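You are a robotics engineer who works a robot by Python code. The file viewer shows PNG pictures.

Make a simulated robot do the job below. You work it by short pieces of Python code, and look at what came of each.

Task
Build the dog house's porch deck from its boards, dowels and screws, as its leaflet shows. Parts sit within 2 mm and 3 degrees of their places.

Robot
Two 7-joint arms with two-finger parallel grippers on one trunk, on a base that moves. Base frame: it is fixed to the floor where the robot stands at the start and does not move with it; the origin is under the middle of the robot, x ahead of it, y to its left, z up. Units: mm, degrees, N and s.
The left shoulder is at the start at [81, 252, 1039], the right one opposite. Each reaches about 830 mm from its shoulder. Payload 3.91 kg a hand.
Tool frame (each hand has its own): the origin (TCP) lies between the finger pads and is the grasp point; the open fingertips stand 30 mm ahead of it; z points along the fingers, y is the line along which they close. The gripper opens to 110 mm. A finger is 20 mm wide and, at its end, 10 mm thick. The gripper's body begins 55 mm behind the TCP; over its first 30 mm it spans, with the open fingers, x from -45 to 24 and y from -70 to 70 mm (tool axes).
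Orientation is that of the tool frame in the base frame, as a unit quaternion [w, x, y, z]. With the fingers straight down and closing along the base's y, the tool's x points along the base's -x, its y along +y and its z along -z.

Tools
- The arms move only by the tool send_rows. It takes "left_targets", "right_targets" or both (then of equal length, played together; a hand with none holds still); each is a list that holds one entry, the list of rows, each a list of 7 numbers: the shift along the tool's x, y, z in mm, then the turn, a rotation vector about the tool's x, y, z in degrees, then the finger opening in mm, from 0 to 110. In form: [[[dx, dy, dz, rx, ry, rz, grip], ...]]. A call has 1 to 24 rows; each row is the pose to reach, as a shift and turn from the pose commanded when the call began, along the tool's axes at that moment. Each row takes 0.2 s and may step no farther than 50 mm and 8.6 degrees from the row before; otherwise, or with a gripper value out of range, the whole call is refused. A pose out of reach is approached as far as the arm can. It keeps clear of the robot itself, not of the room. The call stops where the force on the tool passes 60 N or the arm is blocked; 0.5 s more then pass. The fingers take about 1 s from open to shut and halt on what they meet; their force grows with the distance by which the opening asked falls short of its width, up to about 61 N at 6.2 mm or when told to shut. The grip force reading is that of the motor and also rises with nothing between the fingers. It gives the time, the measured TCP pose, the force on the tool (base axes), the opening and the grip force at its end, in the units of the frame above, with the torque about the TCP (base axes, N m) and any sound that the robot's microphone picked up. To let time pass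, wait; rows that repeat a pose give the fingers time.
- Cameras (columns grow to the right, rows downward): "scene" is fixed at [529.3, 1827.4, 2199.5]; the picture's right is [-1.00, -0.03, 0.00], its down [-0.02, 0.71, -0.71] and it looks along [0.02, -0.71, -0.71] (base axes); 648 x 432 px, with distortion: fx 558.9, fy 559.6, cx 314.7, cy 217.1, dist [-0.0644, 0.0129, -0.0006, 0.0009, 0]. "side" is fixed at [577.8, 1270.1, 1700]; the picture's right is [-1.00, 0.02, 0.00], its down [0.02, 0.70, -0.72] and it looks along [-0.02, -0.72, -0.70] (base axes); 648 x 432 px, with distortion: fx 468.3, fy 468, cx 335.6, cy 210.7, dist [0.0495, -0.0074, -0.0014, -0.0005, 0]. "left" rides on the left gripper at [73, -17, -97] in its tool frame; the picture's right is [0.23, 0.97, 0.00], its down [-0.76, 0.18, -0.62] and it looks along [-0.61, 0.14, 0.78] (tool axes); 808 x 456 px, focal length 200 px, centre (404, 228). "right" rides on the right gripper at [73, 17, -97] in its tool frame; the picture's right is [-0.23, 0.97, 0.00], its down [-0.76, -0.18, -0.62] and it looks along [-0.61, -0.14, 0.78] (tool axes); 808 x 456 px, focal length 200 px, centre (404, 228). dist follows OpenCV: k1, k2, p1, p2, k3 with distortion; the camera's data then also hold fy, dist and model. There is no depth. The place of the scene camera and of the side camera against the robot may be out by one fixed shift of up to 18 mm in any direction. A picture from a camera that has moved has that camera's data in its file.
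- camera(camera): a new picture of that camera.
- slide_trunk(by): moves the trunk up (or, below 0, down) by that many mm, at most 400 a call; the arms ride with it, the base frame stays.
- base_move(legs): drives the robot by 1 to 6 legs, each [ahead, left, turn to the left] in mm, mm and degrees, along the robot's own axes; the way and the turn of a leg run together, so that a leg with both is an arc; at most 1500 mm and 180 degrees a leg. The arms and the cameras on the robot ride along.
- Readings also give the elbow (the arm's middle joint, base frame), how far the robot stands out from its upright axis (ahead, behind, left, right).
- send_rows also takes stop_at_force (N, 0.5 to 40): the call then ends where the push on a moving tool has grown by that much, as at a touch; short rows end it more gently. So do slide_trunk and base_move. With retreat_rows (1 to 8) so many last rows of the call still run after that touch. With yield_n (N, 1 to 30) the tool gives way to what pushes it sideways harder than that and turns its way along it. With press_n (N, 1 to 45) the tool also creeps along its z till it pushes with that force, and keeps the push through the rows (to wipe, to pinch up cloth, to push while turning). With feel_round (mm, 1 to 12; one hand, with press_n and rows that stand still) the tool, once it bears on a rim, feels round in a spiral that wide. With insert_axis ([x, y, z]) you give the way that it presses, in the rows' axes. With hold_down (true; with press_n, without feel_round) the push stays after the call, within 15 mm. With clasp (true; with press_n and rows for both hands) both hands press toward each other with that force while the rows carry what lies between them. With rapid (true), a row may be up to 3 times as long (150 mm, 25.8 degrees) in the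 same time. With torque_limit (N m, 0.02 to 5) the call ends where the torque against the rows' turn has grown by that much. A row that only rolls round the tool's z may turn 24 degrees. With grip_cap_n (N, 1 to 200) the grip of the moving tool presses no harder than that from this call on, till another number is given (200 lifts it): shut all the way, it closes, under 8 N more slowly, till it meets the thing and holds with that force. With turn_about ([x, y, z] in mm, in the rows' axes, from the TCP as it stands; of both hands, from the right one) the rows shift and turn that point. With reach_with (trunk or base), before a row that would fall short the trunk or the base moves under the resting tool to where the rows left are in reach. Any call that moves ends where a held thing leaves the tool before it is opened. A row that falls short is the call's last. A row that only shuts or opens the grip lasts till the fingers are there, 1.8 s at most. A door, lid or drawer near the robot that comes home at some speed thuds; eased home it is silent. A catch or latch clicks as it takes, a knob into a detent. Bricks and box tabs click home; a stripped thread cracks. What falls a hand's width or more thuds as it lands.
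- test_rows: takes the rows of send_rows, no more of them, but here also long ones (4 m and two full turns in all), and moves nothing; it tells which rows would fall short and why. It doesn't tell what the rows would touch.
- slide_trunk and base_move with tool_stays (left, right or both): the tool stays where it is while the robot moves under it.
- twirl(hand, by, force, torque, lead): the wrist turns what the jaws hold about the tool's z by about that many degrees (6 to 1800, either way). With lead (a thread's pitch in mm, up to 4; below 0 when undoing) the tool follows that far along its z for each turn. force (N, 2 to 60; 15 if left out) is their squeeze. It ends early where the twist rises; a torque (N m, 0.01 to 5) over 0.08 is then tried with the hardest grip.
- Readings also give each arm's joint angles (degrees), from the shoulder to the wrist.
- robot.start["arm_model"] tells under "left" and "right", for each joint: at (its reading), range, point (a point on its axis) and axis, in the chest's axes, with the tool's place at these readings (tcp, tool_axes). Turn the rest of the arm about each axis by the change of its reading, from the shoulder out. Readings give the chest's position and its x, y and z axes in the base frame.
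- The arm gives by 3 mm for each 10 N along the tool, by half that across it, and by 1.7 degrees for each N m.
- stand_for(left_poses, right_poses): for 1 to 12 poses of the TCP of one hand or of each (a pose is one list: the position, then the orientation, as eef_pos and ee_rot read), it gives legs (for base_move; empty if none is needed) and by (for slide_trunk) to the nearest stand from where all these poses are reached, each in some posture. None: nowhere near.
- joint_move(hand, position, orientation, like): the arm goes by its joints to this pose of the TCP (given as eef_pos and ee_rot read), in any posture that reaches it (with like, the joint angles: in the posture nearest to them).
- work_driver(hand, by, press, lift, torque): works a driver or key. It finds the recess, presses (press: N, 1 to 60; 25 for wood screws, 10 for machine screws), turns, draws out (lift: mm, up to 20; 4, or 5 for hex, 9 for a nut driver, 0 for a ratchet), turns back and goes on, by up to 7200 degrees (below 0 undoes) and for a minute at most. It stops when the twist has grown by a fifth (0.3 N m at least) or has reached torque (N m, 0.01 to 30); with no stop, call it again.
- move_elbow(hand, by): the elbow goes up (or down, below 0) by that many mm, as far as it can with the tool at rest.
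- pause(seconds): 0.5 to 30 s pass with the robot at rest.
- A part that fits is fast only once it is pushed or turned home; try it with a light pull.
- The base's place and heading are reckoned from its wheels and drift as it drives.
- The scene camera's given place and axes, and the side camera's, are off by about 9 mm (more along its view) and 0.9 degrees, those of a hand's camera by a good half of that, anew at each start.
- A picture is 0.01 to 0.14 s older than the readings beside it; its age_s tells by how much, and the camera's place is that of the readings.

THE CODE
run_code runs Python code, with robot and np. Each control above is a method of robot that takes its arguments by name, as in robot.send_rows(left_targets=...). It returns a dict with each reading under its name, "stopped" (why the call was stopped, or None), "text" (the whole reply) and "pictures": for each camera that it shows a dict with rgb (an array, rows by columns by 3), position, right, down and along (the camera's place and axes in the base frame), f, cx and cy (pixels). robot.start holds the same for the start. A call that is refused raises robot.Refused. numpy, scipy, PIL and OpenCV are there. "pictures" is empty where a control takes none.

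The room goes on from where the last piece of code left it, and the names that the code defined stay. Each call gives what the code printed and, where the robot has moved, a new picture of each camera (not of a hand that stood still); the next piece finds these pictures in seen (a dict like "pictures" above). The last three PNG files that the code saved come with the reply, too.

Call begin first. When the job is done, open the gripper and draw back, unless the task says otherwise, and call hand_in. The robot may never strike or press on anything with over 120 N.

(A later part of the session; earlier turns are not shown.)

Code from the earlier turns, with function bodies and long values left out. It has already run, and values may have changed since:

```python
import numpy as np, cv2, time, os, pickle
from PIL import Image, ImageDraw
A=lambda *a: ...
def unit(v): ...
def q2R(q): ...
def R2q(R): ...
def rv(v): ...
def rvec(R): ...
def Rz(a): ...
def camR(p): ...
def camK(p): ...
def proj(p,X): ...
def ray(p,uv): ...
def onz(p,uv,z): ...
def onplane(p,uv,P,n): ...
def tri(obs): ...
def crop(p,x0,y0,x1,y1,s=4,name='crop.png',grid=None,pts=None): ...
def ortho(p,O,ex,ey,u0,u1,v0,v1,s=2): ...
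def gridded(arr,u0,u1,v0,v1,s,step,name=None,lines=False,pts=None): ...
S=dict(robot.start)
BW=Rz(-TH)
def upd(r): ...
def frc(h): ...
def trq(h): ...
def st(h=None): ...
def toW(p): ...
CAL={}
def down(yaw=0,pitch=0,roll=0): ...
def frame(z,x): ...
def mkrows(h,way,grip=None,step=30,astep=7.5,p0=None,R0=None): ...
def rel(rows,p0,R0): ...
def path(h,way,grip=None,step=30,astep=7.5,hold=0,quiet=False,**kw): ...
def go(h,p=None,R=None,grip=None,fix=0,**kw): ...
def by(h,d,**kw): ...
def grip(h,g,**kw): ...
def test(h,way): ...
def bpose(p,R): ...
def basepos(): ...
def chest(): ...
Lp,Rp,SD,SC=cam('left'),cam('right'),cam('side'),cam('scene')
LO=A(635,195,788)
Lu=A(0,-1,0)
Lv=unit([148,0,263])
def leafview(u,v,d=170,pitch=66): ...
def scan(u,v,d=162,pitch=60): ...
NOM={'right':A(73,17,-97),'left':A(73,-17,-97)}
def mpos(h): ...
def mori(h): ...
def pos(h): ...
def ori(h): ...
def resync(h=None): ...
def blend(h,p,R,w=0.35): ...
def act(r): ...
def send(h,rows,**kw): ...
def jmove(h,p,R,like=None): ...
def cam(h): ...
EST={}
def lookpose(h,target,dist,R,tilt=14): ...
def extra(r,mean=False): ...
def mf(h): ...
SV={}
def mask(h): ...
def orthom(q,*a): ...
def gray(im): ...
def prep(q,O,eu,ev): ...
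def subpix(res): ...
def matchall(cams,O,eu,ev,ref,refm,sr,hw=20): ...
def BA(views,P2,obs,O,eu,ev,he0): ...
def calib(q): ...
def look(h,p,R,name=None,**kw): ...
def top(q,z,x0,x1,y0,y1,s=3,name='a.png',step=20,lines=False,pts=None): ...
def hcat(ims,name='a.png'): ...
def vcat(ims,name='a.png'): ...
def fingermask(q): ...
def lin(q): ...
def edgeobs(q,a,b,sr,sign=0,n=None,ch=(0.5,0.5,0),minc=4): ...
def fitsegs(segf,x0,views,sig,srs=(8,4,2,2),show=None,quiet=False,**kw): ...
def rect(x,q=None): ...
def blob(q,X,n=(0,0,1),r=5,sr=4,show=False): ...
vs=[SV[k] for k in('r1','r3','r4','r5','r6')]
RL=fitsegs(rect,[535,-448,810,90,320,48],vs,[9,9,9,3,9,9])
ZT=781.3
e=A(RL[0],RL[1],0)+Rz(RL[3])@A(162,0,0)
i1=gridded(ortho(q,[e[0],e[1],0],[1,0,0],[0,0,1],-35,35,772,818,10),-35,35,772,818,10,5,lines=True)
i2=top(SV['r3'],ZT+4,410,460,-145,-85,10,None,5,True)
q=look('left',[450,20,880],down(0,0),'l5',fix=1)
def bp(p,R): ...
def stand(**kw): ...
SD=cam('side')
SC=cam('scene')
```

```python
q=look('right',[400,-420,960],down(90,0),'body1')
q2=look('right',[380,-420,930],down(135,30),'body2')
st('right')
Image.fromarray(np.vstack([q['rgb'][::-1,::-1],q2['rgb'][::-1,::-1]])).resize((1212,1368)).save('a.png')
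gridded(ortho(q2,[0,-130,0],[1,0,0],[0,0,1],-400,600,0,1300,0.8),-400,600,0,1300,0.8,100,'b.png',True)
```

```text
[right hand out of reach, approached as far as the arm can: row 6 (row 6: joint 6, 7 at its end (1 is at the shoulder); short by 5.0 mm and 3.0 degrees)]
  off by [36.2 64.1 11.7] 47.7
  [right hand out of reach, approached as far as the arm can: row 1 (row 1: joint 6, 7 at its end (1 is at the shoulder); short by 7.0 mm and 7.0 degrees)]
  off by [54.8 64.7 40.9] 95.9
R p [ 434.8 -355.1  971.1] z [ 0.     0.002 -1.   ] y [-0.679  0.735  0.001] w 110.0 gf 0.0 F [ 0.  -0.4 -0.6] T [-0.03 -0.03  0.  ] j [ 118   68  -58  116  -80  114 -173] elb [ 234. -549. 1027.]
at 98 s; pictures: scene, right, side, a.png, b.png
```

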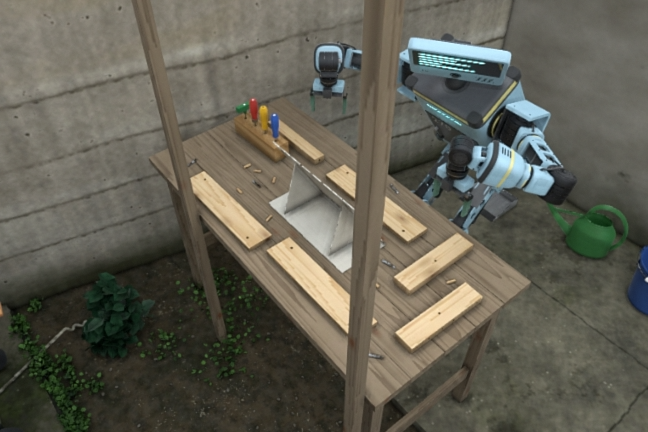

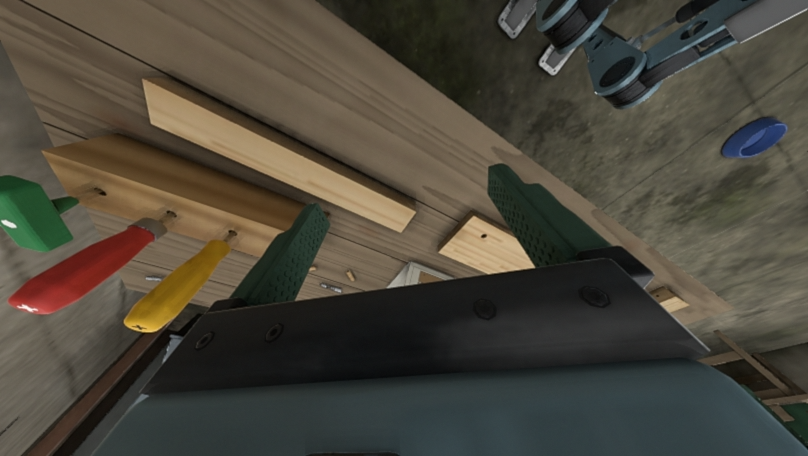

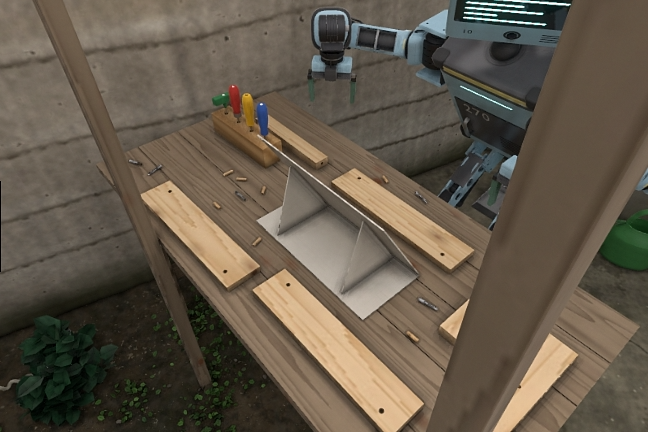

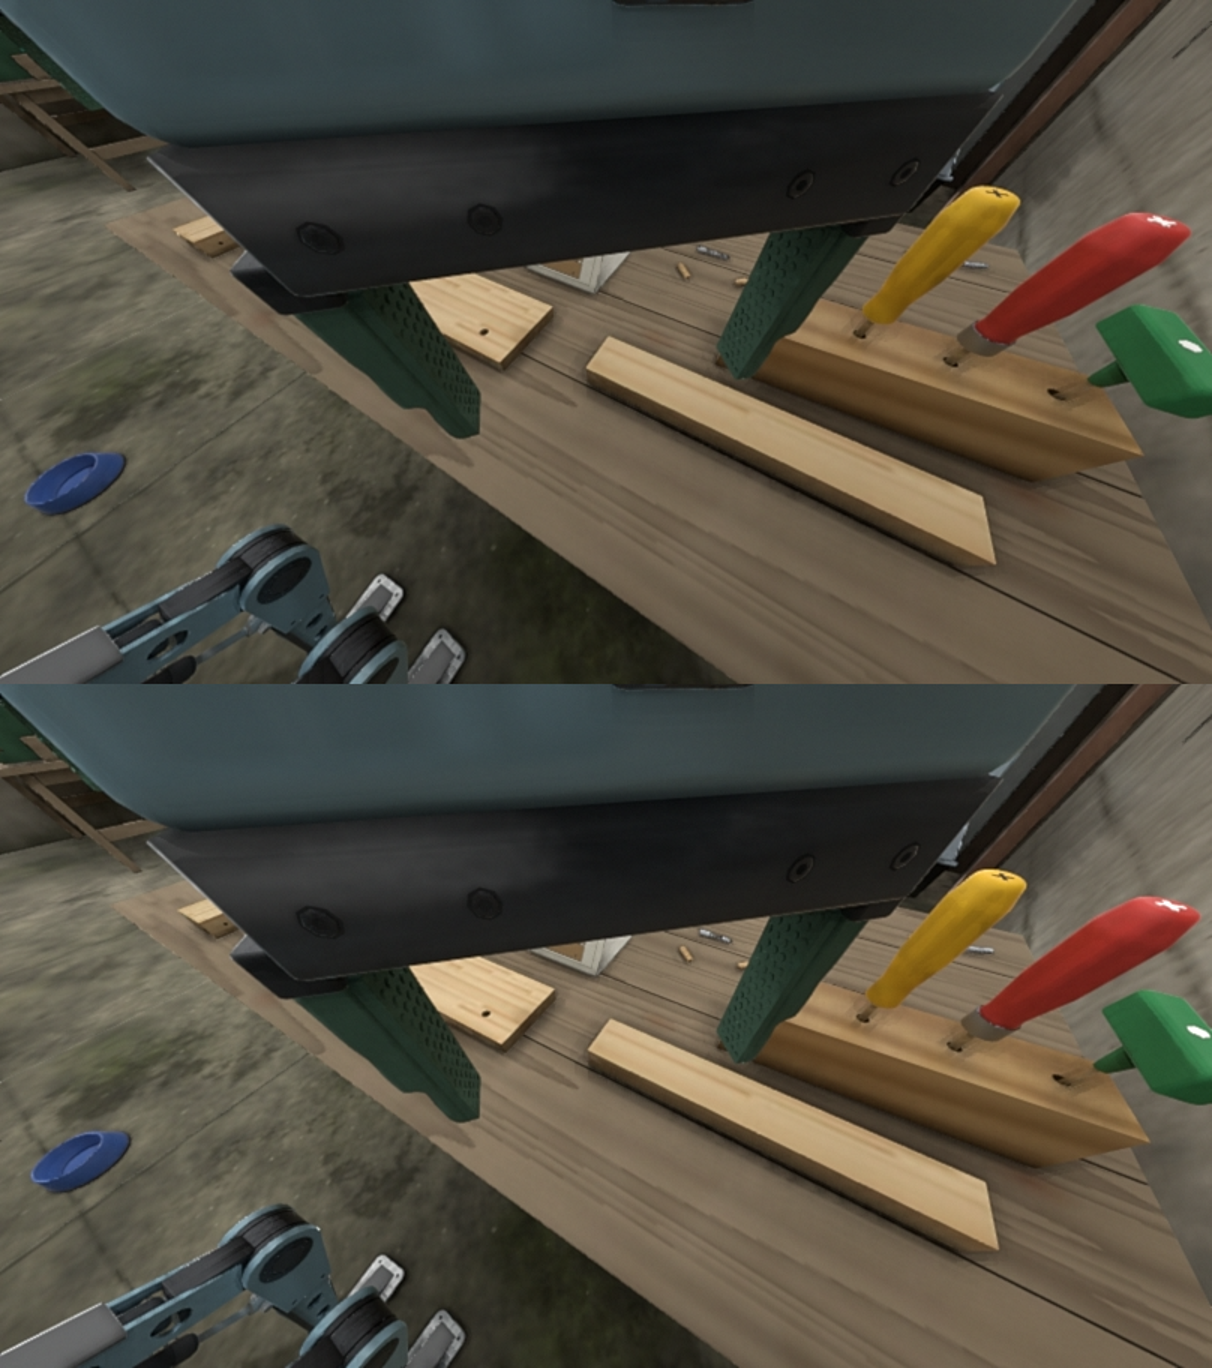

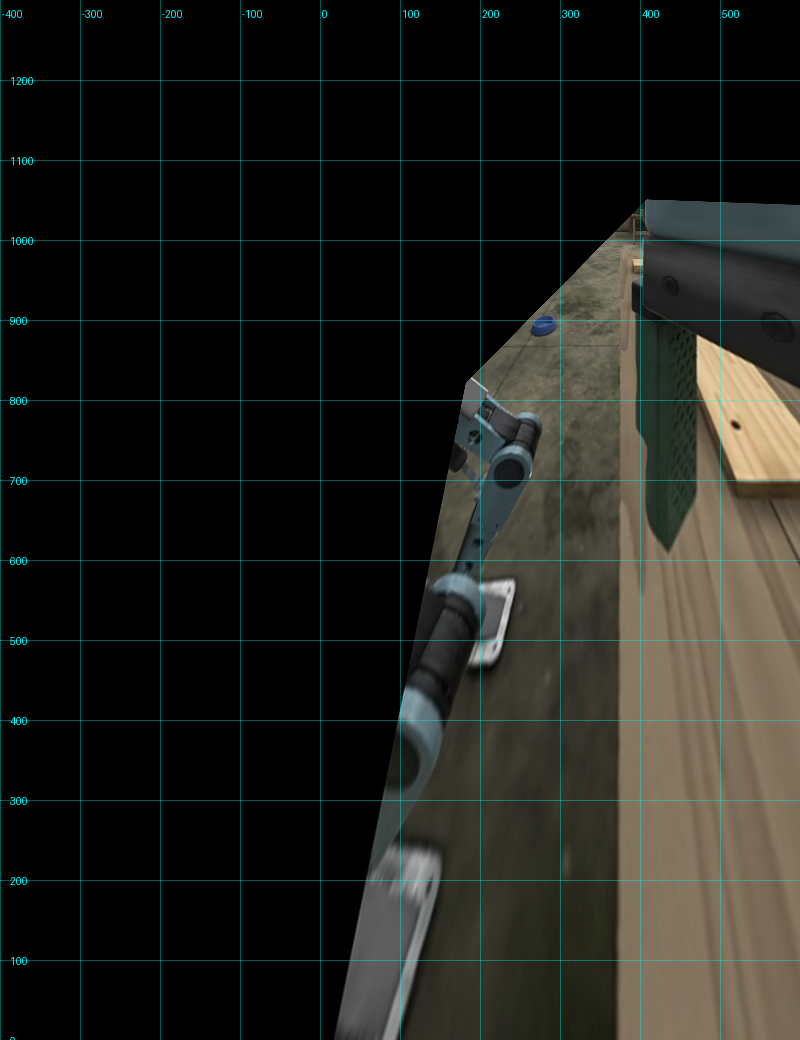

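```python
AM=robot.start['arm_model']
def fk(h,q,ch=None):
    m=AM[h]; c,C=ch or chest(); R=np.eye(3); t=np.zeros(3); pts=[]; axs=[]
    for i in range(7):
        p=R@A(m['point'][i])+t; a=R@unit(m['axis'][i]); pts.append(c+C@p); axs.append(C@a)
        Ri=rv(a*(q[i]-m['at'][i])); R=Ri@R; t=Ri@(t-p)+p
    return c+C@(R@A(m['tcp'])+t),C@R@A(m['tool_axes']).T,np.array(pts),np.array(axs)
for h in('left','right'):
    p,R,pts,_=fk(h,S[h+'_joint angles']); print(p-pos(h),rvec(R.T@ori(h)),pts[3],BW@A(S[h+'_elbow']),np.linalg.norm(pts[3]-pts[1]),np.linalg.norm(pts[5]-pts[3]),np.linalg.norm(p-pts[5]))
def ok(h,way):
    rows=mkrows(h,way,None,120,40)
    if len(rows)>24: rows=mkrows(h,way,None,400,85)
    t=extra(robot.test_rows(**{h+'_targets':[rel(rows,pos(h),ori(h))]}))
    if 'every row is in reach' in t: return True
    print('  NOT OK:',t[:330]); return False
r=go('right',[470,-330,1000],down(0,0))
way=[([470,200,980],down(90,0)),([480,150,950],down(170,0)),([480,150,950],down(200,25))]
if ok('left',way):
    path('left',way); q=cam('left'); st('left')
    gridded(ortho(q,[0,100,0],[1,0,0],[0,0,1],-400,600,0,1300,0.8),-400,600,0,1300,0.8,100,'b.png',True)
    SV['body3']=q
```

```text
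[-0.13  0.66  1.13] [ 0.12  0.09 -0.02] [ 273.05  521.1  1081.72] [ 273.49  523.17 1080.8 ] 334.2156797114448 308.65410513469453 189.9904344365565
[-0.79  0.1  -0.44] [ 0.03 -0.06  0.06] [ 233.82 -549.25 1028.38] [ 234.02 -549.21 1027.1 ] 334.20880974408897 308.65884042281255 190.04577626937922
  NOT OK: left hand would fall short: row 6 (row 6: joint 6, 7 at its end (1 is at the shoulder); short by 0.0 mm and 97.0 degrees; another posture of the arm reaches the last pose; with reach_with the robot looks for a place from which the rows are in reach)
at 100 s; pictures: scene, right, side
```

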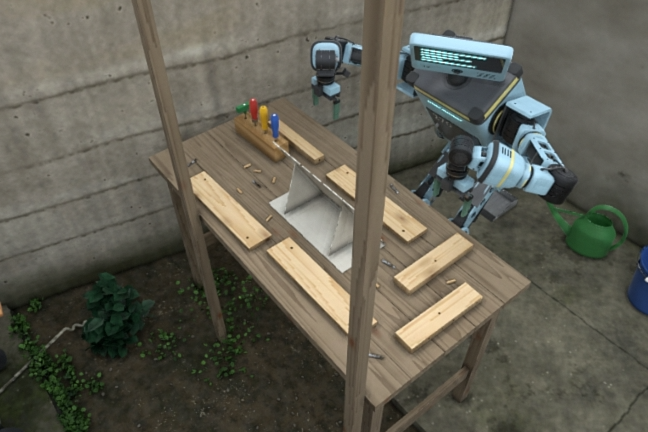

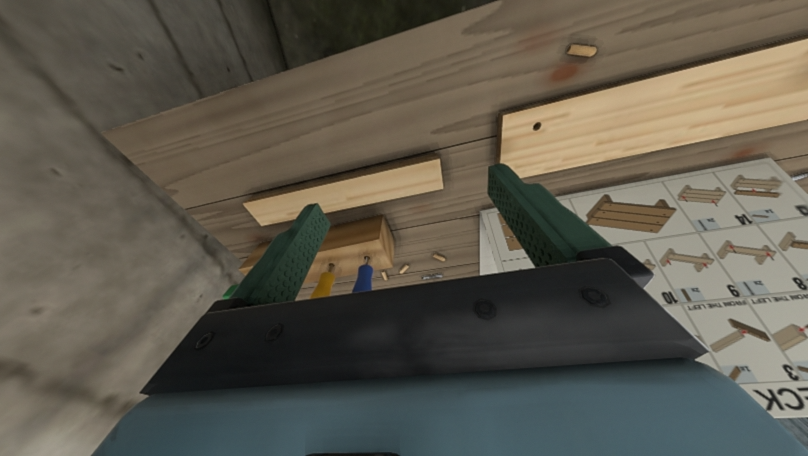

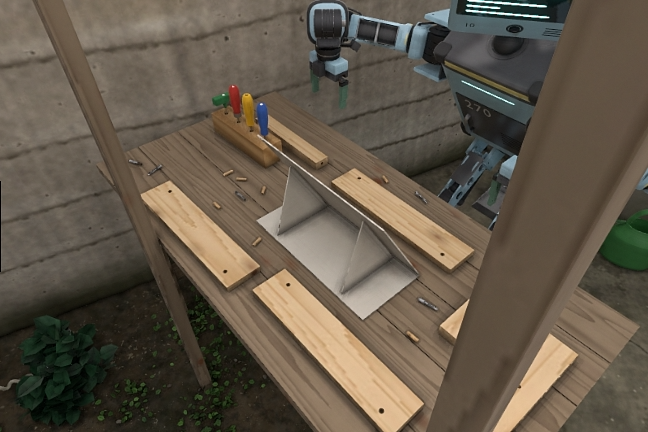

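```python
def rel(rows,p0,R0):
    out=[]; prev=np.zeros(3)
    for p,R,g in rows:
        w=rvec(R0.T@R); n=np.linalg.norm(w)
        if n>1e-6:
            w2=w*(1-360/n)
            if np.linalg.norm(w2-prev)<np.linalg.norm(w-prev): w=w2
        prev=w; out.append([float(x) for x in list(R0.T@(p-p0))+list(w)+[g]])
    return out
way=[([470,200,980],down(90,0)),([480,150,950],down(170,0)),([480,150,950],down(200,12))]
if ok('left',way):
    path('left',way); q=cam('left'); st('left')
    gridded(ortho(q,[0,100,0],[1,0,0],[0,0,1],-400,600,0,1300,0.8),-400,600,0,1300,0.8,100,'b.png',True)
    SV['body3']=q
```

```text
L p [479.7 149.2 949.6] z [-0.201 -0.069 -0.977] y [ 0.342 -0.94  -0.004] w 109.8 gf 0.0 F [0.8 0.3 0.5] T [-0.03 -0.    0.  ] j [140  36 -96 100 -64  93  84] elb [ 357.  424. 1119.]
at 106 s; pictures: scene, left, side, b.png
```

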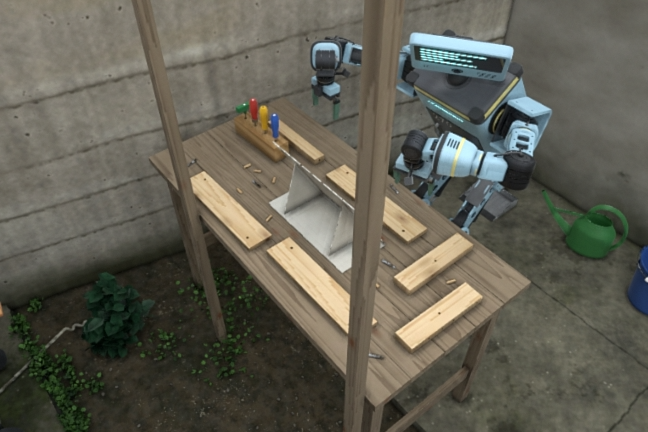

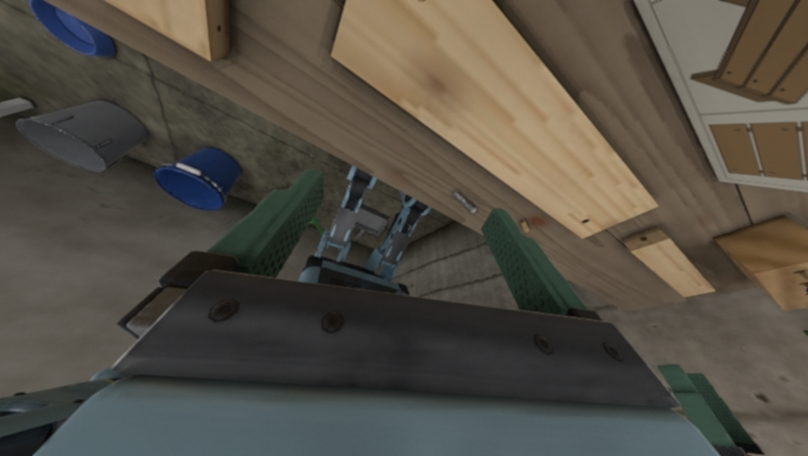

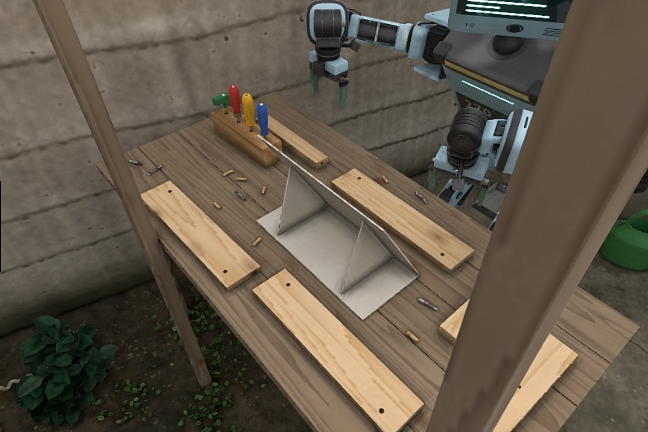

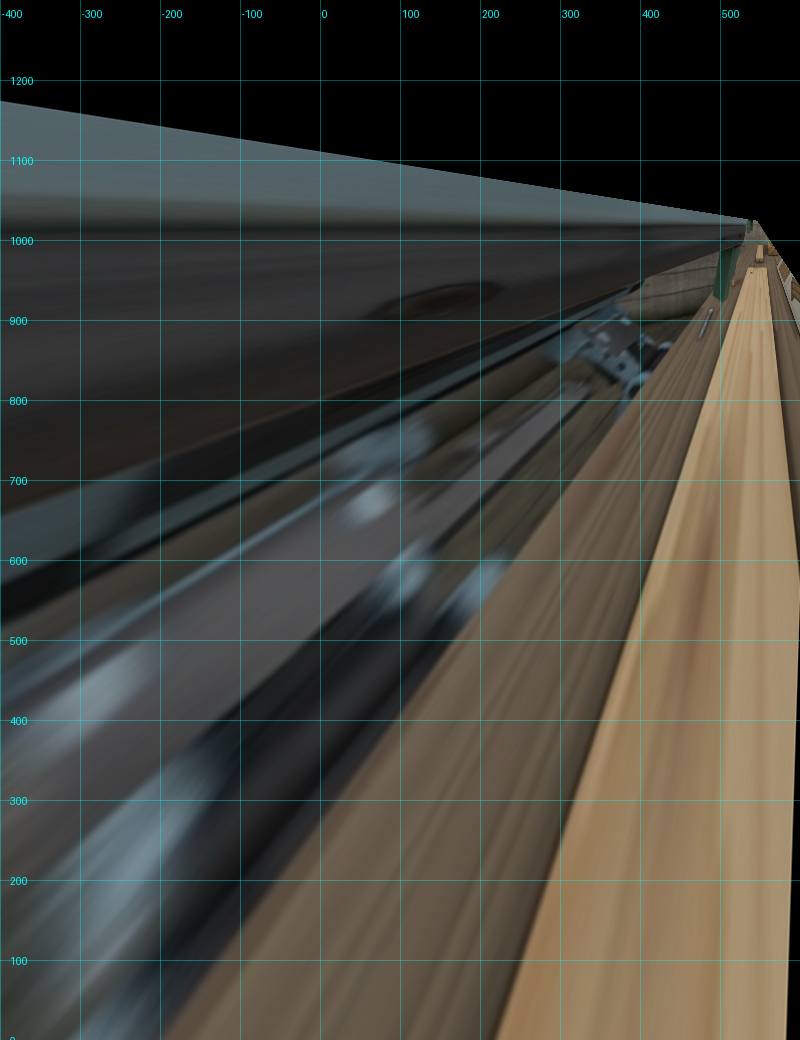

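```python
q=SV['body3']
print('chest low right',tri([(q,(405,289)),(SD,(464,130))]))
print('chest top right', onplane(SD,(380+235/4,215/4),[0,-150,0],[0,1,0]), onplane(SD,(464,130),[0,-130,0],[0,1,0]))
print('bowl',onz(q,(70,25),30),onz(SV['body1'],(755,137),30),'grey bucket',onz(q,(115,128),0),'blue bucket',onz(q,(212,172),0),'can',onz(SC,(590,245),0))
b=SV['body1']
print('knee L',onplane(b,(625,100),[0,110,0],[0,1,0]),'knee R',onplane(b,(570,45),[0,-110,0],[0,1,0]),'toes',onz(b,(510,35),0),onz(b,(550,70),0))
print('wall',[onz(SC,uv,0).round() for uv in [(20,305),(180,250),(520,160)]])
print('post1',onz(SD,(205,386),0),onplane(SD,(55,20),[1090,0,0],[1,0,0]),'post2',onplane(SC,(355,420),[1090,0,0],[1,0,0]),onplane(SC,(385,10),[1090,0,0],[1,0,0]))
path('left',[([480,150,980],down(170,0)),([470,200,1000],down(90,0)),([470,300,1020],down(0,0))]); st()
```

```text
chest low right (array([  -4.45, -149.71,  745.6 ]), [0.7, 0.7])
chest top right [ 215.58 -150.   1098.38] [  24.79 -130.    768.86]
bowl [-220.96 1228.47   30.  ] [-217.85 1218.41   30.  ] grey bucket [-721.05 1277.69    0.  ] blue bucket [-761.8   851.81    0.  ] can [-817.17  413.42    0.  ]
knee L [170.03 110.   487.56] knee R [ 181.57 -110.    509.98] toes [ 95.71 -79.64   0.  ] [ 89.68 147.15   0.  ]
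wall [array([ 1720., -1100.,     0.]), array([ 920., -928.,    0.]), array([-1113.,  -271.,     0.])]
post1 [1086.82 -337.42    0.  ] [1090.   -277.71 1383.96] post2 [1090.    600.3   782.42] [1090.    572.18 1889.43]
L p [ 470.8  301.2 1019. ] z [ 0.003 -0.002 -1.   ] y [ 0.004  1.    -0.002] w 109.8 gf 0.0 F [-0.1 -0.4 -0.1] T [ 0.03  0.01 -0.03] j [ 143   57  -85  107  -73  107 -128] elb [ 277.  517. 1111.]
R p [ 470.6 -330.8 1001. ] z [-0.001  0.    -1.   ] y [0.002 1.    0.   ] w 110.0 gf 0.2 F [-1.5 -0.1 -0.4] T [ 0.02 -0.01  0.01] j [ 131   61  -72  108  -78  112 -130] elb [ 266. -530. 1072.]
at 113 s; pictures: scene, left, side
```

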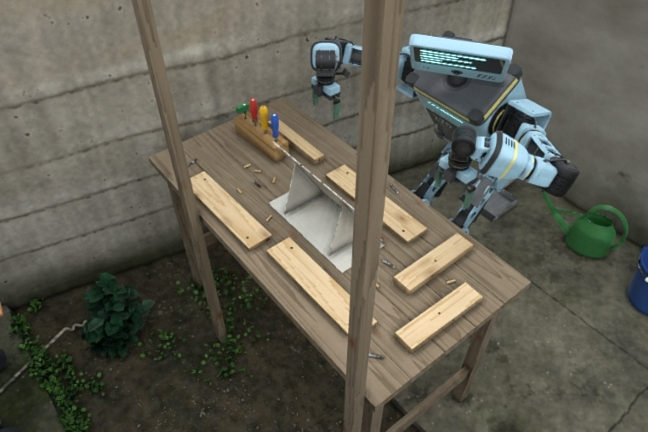

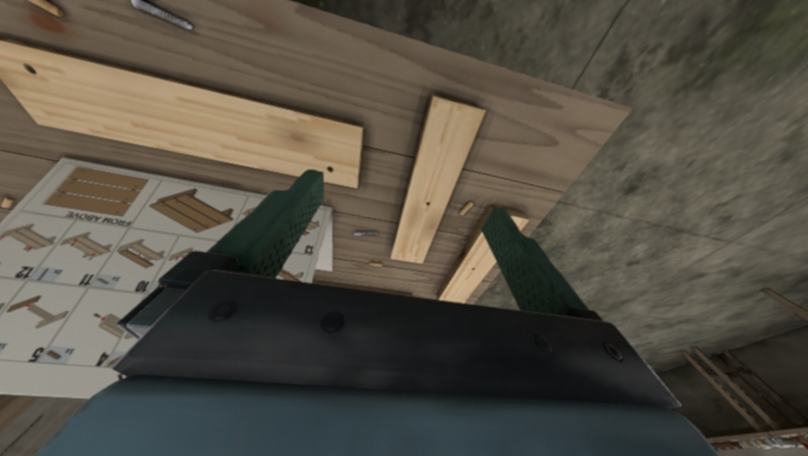

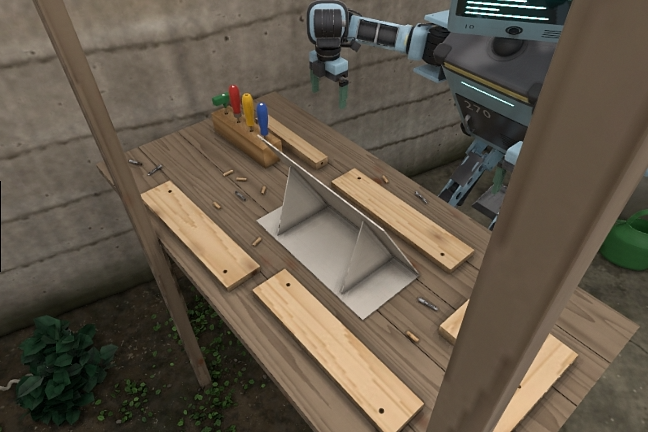

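```python
Rp['tp']=Rp['tp']; calib(Rp)
print([onz(Rp,uv,0).round() for uv in [(228,0),(250,65),(272,133)]])
Rs=toW(robot.start['pictures']['right'])
print([onz(Rs,uv,0).round() for uv in [(200,0),(300,100),(395,200)]])
print([onz(SV['body3'],uv,0).round() for uv in [(415,240),(450,222)]])
q=look('right',[520,-420,1130],down(-50,20),'wall')
print(S['stands out'])
Image.fromarray(q['rgb']).resize((1212,684)).save('a.png')
```

```text
[array([  13., -709.,    0.]), array([ 187., -758.,    0.]), array([ 439., -833.,    0.])]
[array([-539., -600.,    0.]), array([-148., -690.,    0.]), array([ 499., -862.,    0.])]
[array([-587., -596.,    0.]), array([-242., -675.,    0.])]
  off by [ 2.4  1.7 -1.7] 0.3
[584.0, 315.0, 586.0, 580.0]
at 115 s; pictures: scene, right, side, a.png
```

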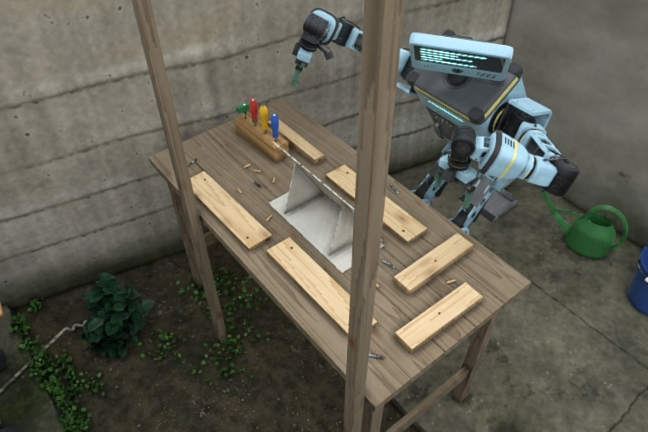

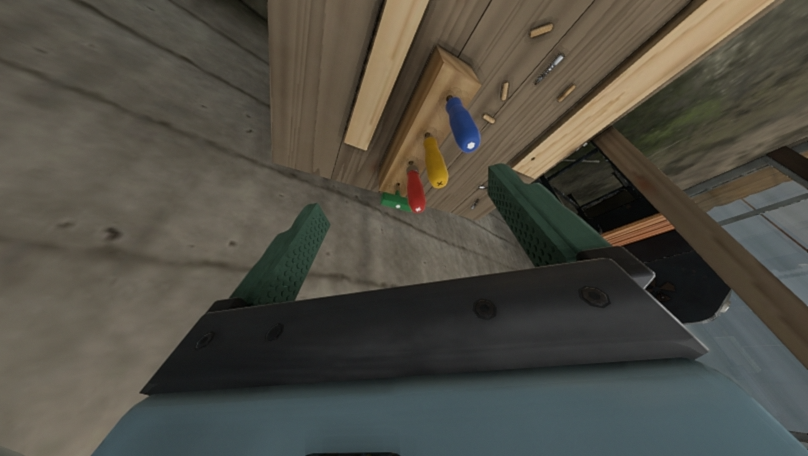

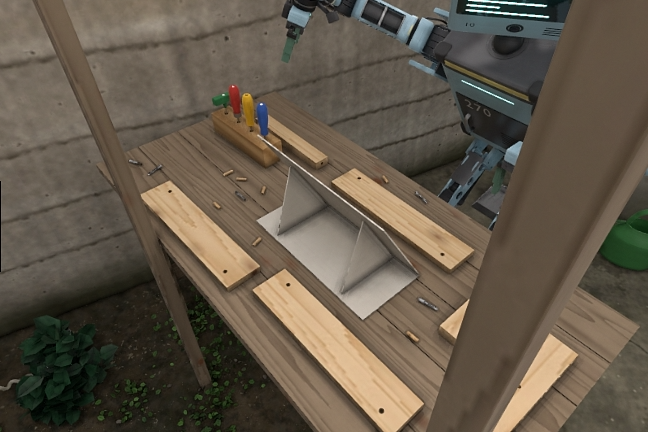

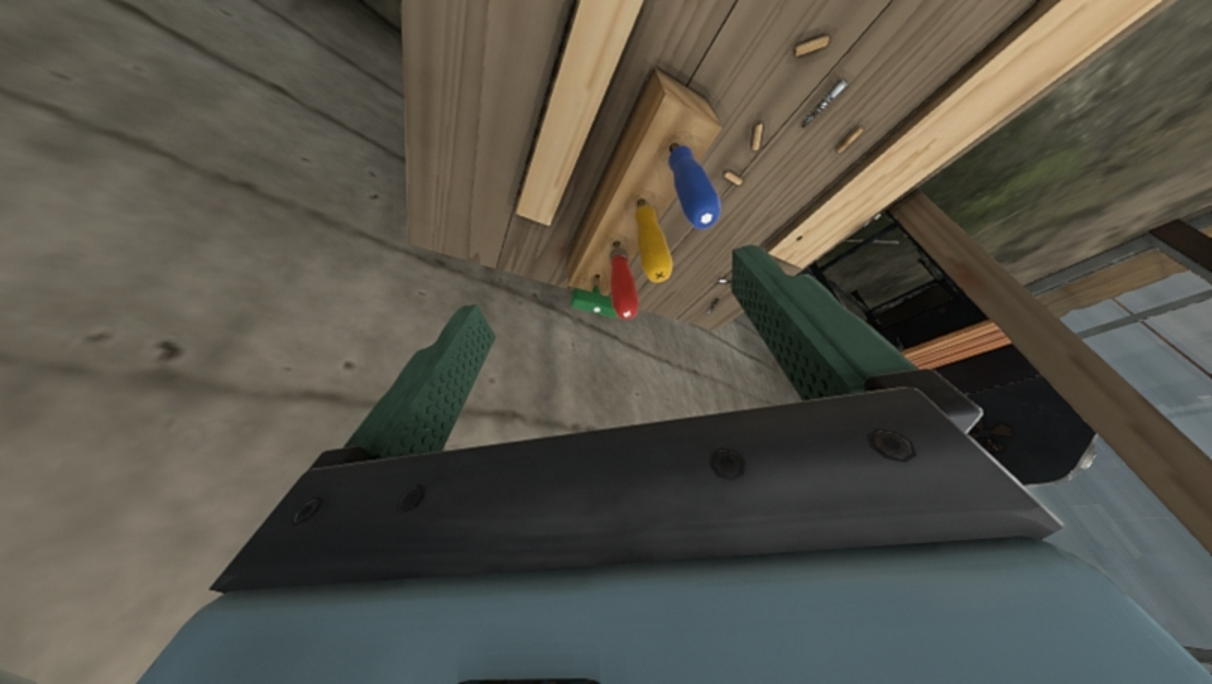

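```python
def armpts(h,q=None,ch=None):
    p,R,pts,_=fk(h,S[h+'_joint angles'] if q is None else q,ch)
    out=[(pts[1]+(pts[3]-pts[1])*t,62) for t in np.linspace(0,1,7)]+[(pts[3]+(pts[5]-pts[3])*t,70) for t in np.linspace(0,1,8)]
    out+=[(p+R@A(0,0,-150),55),(p+R@A(-10,35,-85),42),(p+R@A(-10,-35,-85),42),(p+R@NOM[h],30)]
    return out
def segd(p,a,b):
    a=A(a); b=A(b); t=np.clip((p-a)@(b-a)/((b-a)@(b-a)),0,1); return np.linalg.norm(p-a-t*(b-a))
def clear(h,q=None,ch=None):
    d={}
    def put(k,v): d[k]=min(d.get(k,1e9),round(float(v)))
    for p,r in armpts(h,q,ch):
        put('wall',(p[1]+712+0.26*p[0])/1.033-r)
        u=np.clip((p-LO)@Lu,0,420); v=np.clip((p-LO)@Lv,-8,297); put('leaf',np.linalg.norm(p-LO-Lu*u-Lv*v)-r)
        for y in(-450,-505,-560,-615): put('drv',segd(p,[635,y,800],[635,y,975])-15-r)
        put('post',min(np.hypot(p[0]-1088,p[1]+320),np.hypot(p[0]-1090,p[1]-590))-45-r)
        if p[0]>374-r: put('tab',p[2]-ZT-r)
    return d
def touch(h,d,dist,f=3,**kw):
    n=max(1,int(np.ceil(dist/2.5))); n=min(n,22)
    r=path(h,[(pos(h)+unit(d)*dist,None)],step=dist/n+1e-6,stop_at_force=f,quiet=True,**kw)
    print('  touch:',r['stopped'],'|',extra(r)[:200],pos(h).round(2),frc(h).round(1)); return r
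go('right',[480,-400,1000],down(-20,0))
go('left',[430,130,900],down(60,0),grip=0); go('left',[430,130,822],down(60,0),fix=1); st('left')
zs=[]
for i in range(3):
    r=touch('left',[0,0,-1],18 if i==0 else 8,2.0); r2=upd(robot.pause(seconds=0.5)); q=cam('left'); zs.append((q['mp'][2],q['tp'][2],mf('left')[2])); by('left',[0,0,4])
print(np.array(zs)); print(clear('left'),clear('right'))
```

```text
off by [-1.1 -2.9  0. ] 0.4
L p [429.7 130.2 822.4] z [ 0.001 -0.    -1.   ] y [-0.866  0.5   -0.001] w 0.1 gf 46.7 F [ 0.  -0.1  0. ] T [-0.01 -0.    0.02] j [ 128   37 -101  120  -91   81  -37] elb [ 364.  425. 1060.]
  touch: stopped in row 7 (left hand): the force on the tool changed by as much as was asked; the commanded pose now lies on the row's line, as far along as the tool got | stopped in row 7 (left hand): the force on the tool changed by as much as was asked; the commanded pose now lies on the row's line, as far along as the tool got [431.12 131.58 809.7 ] [-0.4 -0.5  0. ]
  touch: stopped in row 4 (left hand): the force on the tool changed by as much as was asked; the commanded pose now lies on the row's line, as far along as the tool got | stopped in row 4 (left hand): the force on the tool changed by as much as was asked; the commanded pose now lies on the row's line, as far along as the tool got [430.52 130.25 810.3 ] [ 0.5 -0.   0.2]
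  touch: stopped in row 4 (left hand): the force on the tool changed by as much as was asked; the commanded pose now lies on the row's line, as far along as the tool got | stopped in row 4 (left hand): the force on the tool changed by as much as was asked; the commanded pose now lies on the row's line, as far along as the tool got [428.42 129.94 811.4 ] [-0.   0.9  0.5]
[[810.   809.8   -0.04]
 [810.3  810.04   0.37]
 [811.4  810.85   0.42]]
{'wall': 818, 'leaf': 162, 'drv': 512, 'post': 630, 'tab': 76} {'wall': 143, 'leaf': 262, 'drv': 135, 'post': 501, 'tab': 263}
at 128 s; pictures: scene, right, left, side
```

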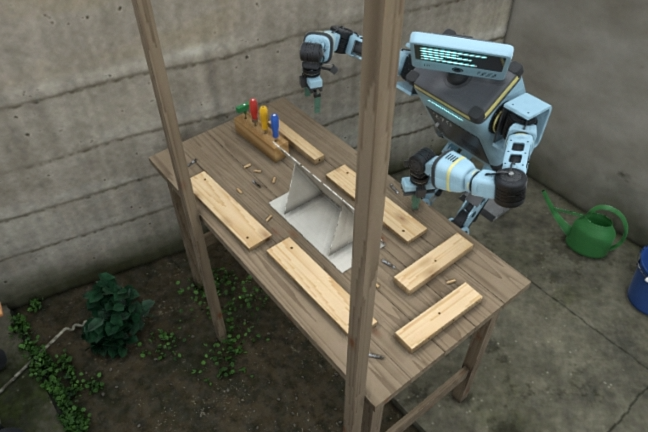

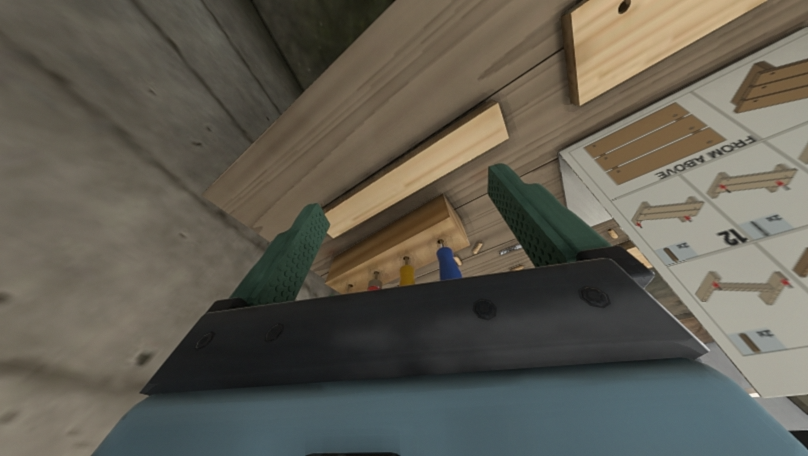

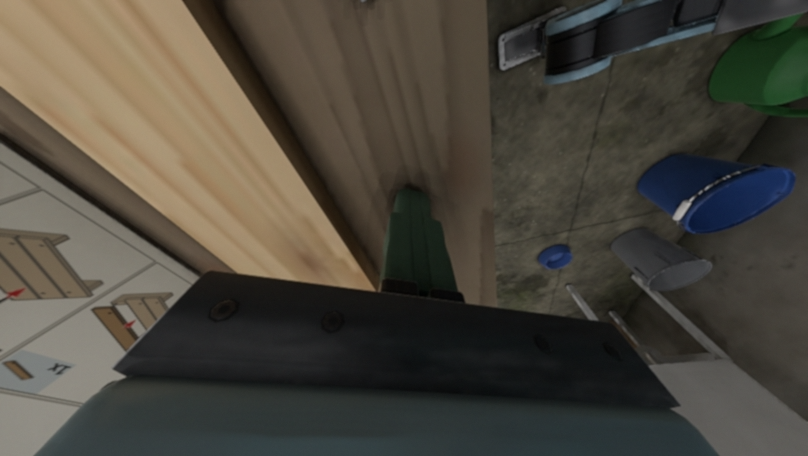

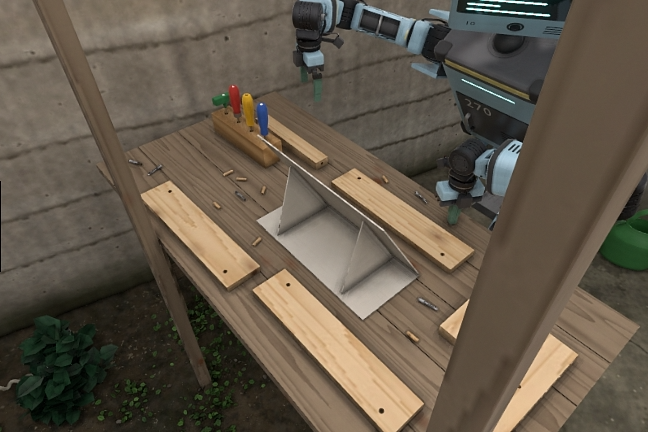

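```python
ZT=780.8; ZTIP=810.3
def touch(h,d,dist,f=3,**kw):
    n=max(1,int(np.ceil(dist/2.5))); n=min(n,20)
    r=path(h,[(pos(h)+unit(d)*dist,None)],step=dist/n+1e-6,stop_at_force=f,quiet=True,**kw)
    e=extra(r); e='force' if 'changed by as much' in e and '|' not in e else e
    print('  touch:',e[:300] or 'none',pos(h).round(1),frc(h).round(1)); return r
def findpart(q,P,kind='dowel',R=36,name=None,z=None):
    "centre, direction angle (deg, towards the head for a screw) and length of a small part lying near P"
    z=(ZT if z is None else z)+4; s=5
    im=ortho(q,[P[0],P[1],z],[0,-1,0],[1,0,0],-R,R,-R,R,s).astype(np.float32)
    qq=dict(q); qq['rgb']=fingermask(q)*255; m=ortho(qq,[P[0],P[1],z],[0,-1,0],[1,0,0],-R,R,-R,R,s)>250
    bg=np.median(im[m],0); g=cv2.GaussianBlur(im,(0,0),1.5)
    if kind=='dowel': f=(g[...,0]+g[...,1])/(bg[0]+bg[1])-1+1.0*((g[...,0]-g[...,2])-(bg[0]-bg[2]))/bg[0]
    else: f=cv2.GaussianBlur(g[...,2]/bg[2]-g[...,0]/bg[0],(0,0),2)
    f[~m]=0; yy,xx=np.mgrid[:f.shape[0],:f.shape[1]]; X=P[0]+R-yy/s; Y=P[1]+R-xx/s
    L,Wd=(30,7.5) if kind=='dowel' else (50,6.5)
    def score(x):
        u=(X-x[0])*np.cos(x[2]/20)+(Y-x[1])*np.sin(x[2]/20); v=-(X-x[0])*np.sin(x[2]/20)+(Y-x[1])*np.cos(x[2]/20)
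        w=np.clip(L/2-abs(u)+.5,0,1)*np.clip(Wd/2-abs(v)+.5,0,1); return -(w*f).sum()/w.sum()
    thr=0.45*np.percentile(f[np.hypot(X-P[0],Y-P[1])<22],97); b=cv2.morphologyEx((f>thr).astype(np.uint8),cv2.MORPH_CLOSE,np.ones((9,9)))
    n,lab,stt,cen=cv2.connectedComponentsWithStats(b)
    k=1+np.argmax([stt[i,4]/(1+(np.hypot(*(cen[i]-R*s))/s/15)**2) for i in range(1,n)])
    pts=np.stack([X[lab==k],Y[lab==k]],1); c=pts.mean(0); ev_,V=np.linalg.eigh(np.cov(pts.T)); a=np.arctan2(V[1,1],V[0,1])
    from scipy.optimize import minimize
    r=minimize(score,[c[0],c[1],a*20],method='Nelder-Mead',options=dict(xatol=0.03,fatol=1e-5,initial_simplex=A([c[0],c[1],a*20])+np.vstack([np.zeros(3),np.eye(3)])))
    c=r.x[:2]; a=r.x[2]/20; d=A(np.cos(a),np.sin(a),0); C=A(c[0],c[1],z)
    if kind!='dowel':
        u=(X-c[0])*d[0]+(Y-c[1])*d[1]; v=-(X-c[0])*d[1]+(Y-c[1])*d[0]; br=np.clip(g[...,2]/bg[2]-1,0,None)
        if br[(u>10)&(u<27)&(abs(v)<6)].sum()<br[(u<-10)&(u>-27)&(abs(v)<6)].sum(): d=-d
    nn=A(-d[1],d[0],0)
    img=top(q,z,P[0]-R,P[0]+R,P[1]-R,P[1]+R,6,name,10,pts=[C+d*L/2+nn*4,C+d*L/2-nn*4,C-d*L/2+nn*4,C-d*L/2-nn*4]+([C+d*(L/2+4)] if kind!='dowel' else []))
    ang=np.degrees(np.arctan2(d[1],d[0])); print('  %s at'%kind,C.round(1),'dir',round(ang,1),'score',round(-r.fun,2))
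    return C,d,img
def overpose(h,P,yaw,ht=45,back=22):
    "tool pose (fingers down) whose camera is nearly over P; ht: fingertip height over P"
    R=down(yaw); t=CAL[h][0]; p=A(P)-R@A(t[0]-back,t[1]*0.5,0); p[2]=P[2]+30+ht; return p,R
go('left',[430,130,880],grip=60)
p,R=overpose('left',A(436,-114,ZT),72)
if ok('left',[(p,R)]):
    q=look('left',p,R,fix=1); C,d,img=findpart(q,(436,-114),name='a.png'); st('left')
```

```text
off by [ 3.1 -1.2 -0.3] 0.5
  dowel at [ 436.4 -113.9  784.8] dir 71.7 score 0.72
L p [439.7 -67.6 855.6] z [ 0.001 -0.001 -1.   ] y [-0.952  0.306 -0.001] w 59.8 gf 0.0 F [-0.6 -0.2  0.6] T [0.02 0.02 0.01] j [130   3 -96  94 -84  83 -17] elb [ 410.  239. 1078.]
at 132 s; pictures: scene, left, side, a.png
```

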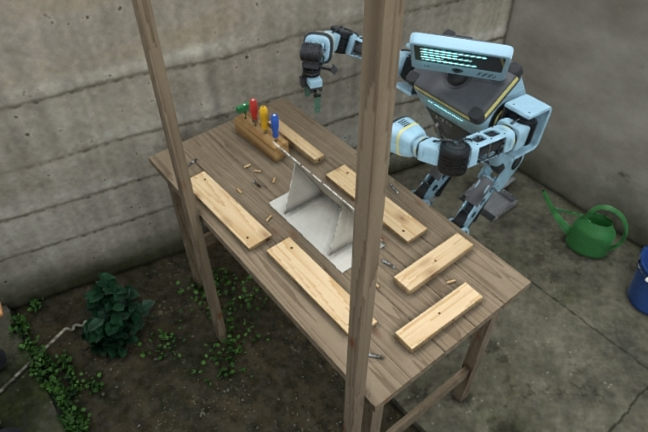

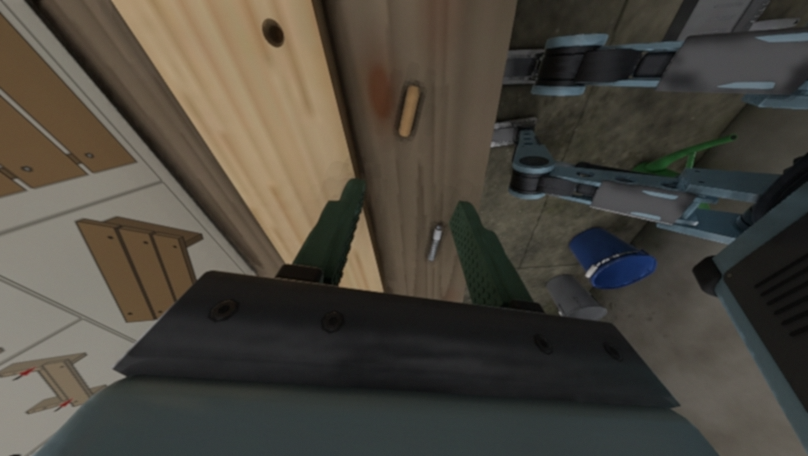

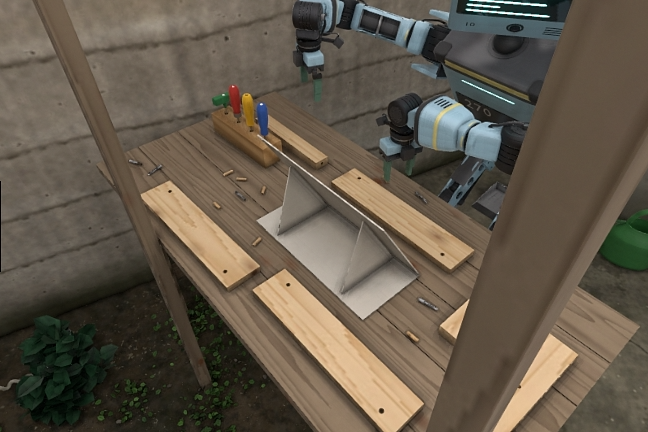

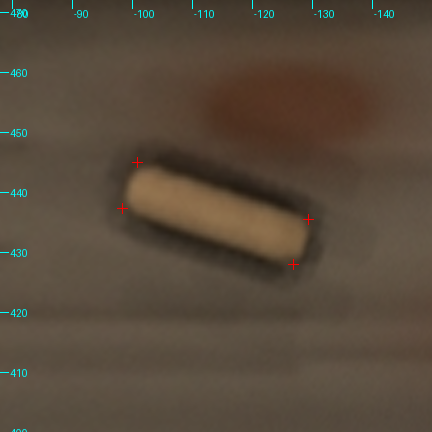

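```python
def pickpart(h,C,yaw,off,open_=26,lift=60,z=None):
    "off: place of the part's centre along the tool's x"
    R=down(yaw); p=A(C)-R[:,0]*off; zt=ZTIP if z is None else z+29.5
    p[2]=zt+22; go(h,p,R,grip=open_,fix=1)
    p[2]=zt+5; go(h,p,R,step=6,fix=1)
    r=touch(h,[0,0,-1],9,1.5)
    if r['stopped']: by(h,[0,0,0.4])
    r=grip(h,0); print('  width',S[h+'_width'],'gf',S[h+'_grasp_force'],frc(h).round(1))
    by(h,[0,0,lift],step=12); print('  lifted width',S[h+'_width'])
pickpart('left',C,71.7,9)
q=cam('left')
def toolview(q,o,eu,ev,u0,u1,v0,v1,s=10,name=None,step=5):
    R=q['tR']; return gridded(ortho(q,q['tp']+R@A(o),R@A(eu),R@A(ev),u0,u1,v0,v1,s),u0,u1,v0,v1,s,step,name,True)
hcat([toolview(q,[0,0,26],[0,1,0],[1,0,0],-20,20,-20,35),crop(q,360,130,460,240,5,None)],'a.png')
```

```text
off by [-1.8  1.6  1.8] 0.1
  touch: force [ 441.6 -105.2  809.6] [ 0.9 -0.4 -0.2]
  width 6.0 gf 61.7 [ 0.  -0.1  0.6]
  lifted width 6.0
at 138 s; pictures: scene, left, side, a.png
```

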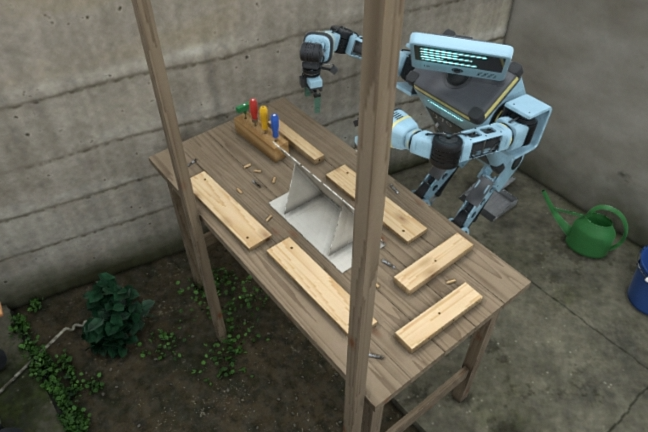

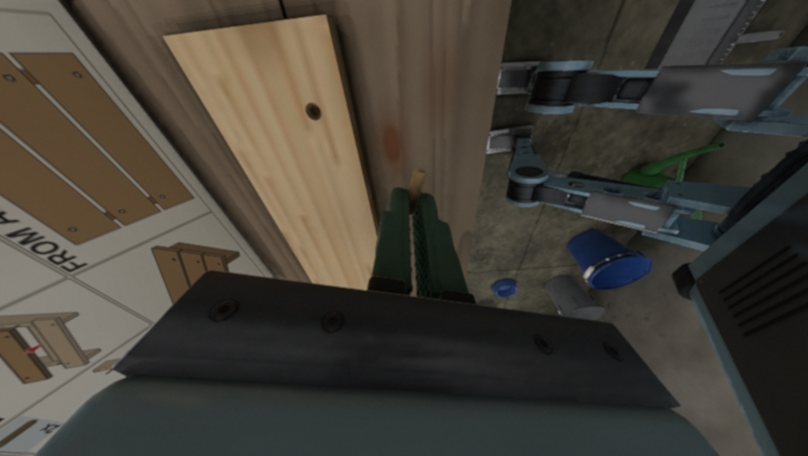

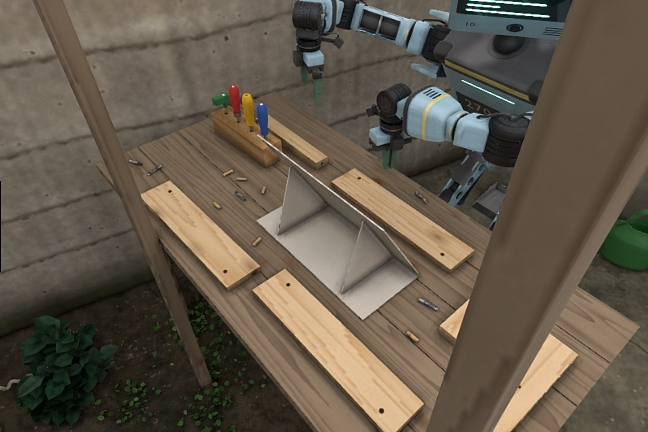

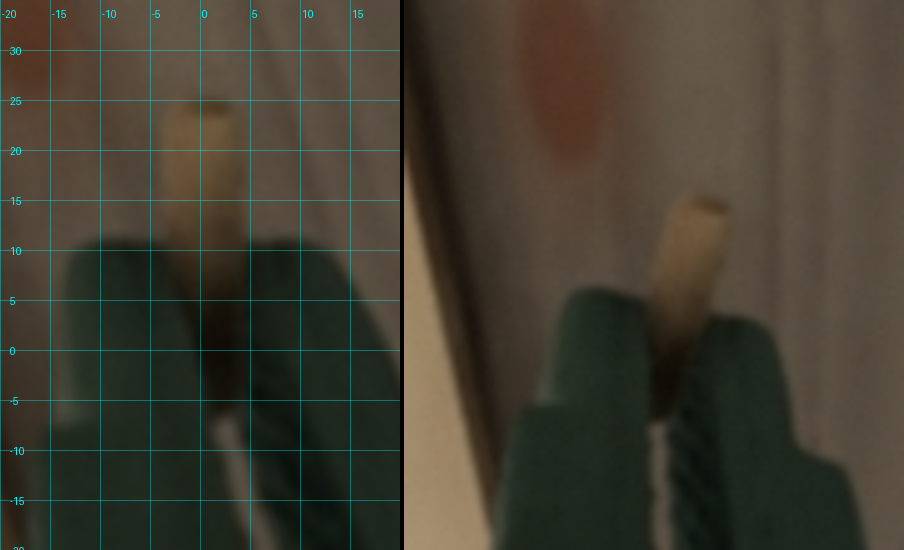

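```python
go('left',[470,-40,900],down(10,0),fix=1)
q=look('right',[490,-230,935],down(10,0),fix=1); ql=cam('left'); print(clear('right'))
def otherview(q,h,u0=-35,u1=40,v0=-50,v1=10,s=10,y=0):
    "the other hand's x-z plane: columns tool x, rows tool -z"
    p,R=EST[h]; return gridded(ortho(q,p+R[:,1]*y,R[:,0],-R[:,2],u0,u1,v0,v1,s),u0,u1,v0,v1,s,5,None,True)
hcat([otherview(q,'left'),otherview(q,'left',y=-13)],'a.png')
w=SV['wall']; r4=SV['r4']; r1=SV['r1']; b1=SV['body1']
print('blue top',tri([(w,(471,145)),(r1,(351,265))]))
print('blue hole',tri([(w,(449,97)),(r1,(359,204)),(r4,(386,218))]))
print('block corner',tri([(w,(443,53)),(r4,(400,200))]))
crop(b1,0,130,330,340,4,'b.png',grid=20)
```

```text
{'wall': 233, 'leaf': 187, 'drv': 175, 'post': 488, 'tab': 199}
blue top (array([ 634.83, -427.9 ,  981.55]), [0.2, 0.1])
blue hole (array([ 638.22, -433.87,  852.13]), [0.7, 0.8, 0.6])
block corner (array([ 594.22, -397.34,  853.61]), [4.4, 3.3])
at 144 s; pictures: scene, right, left, side, a.png, b.png
```

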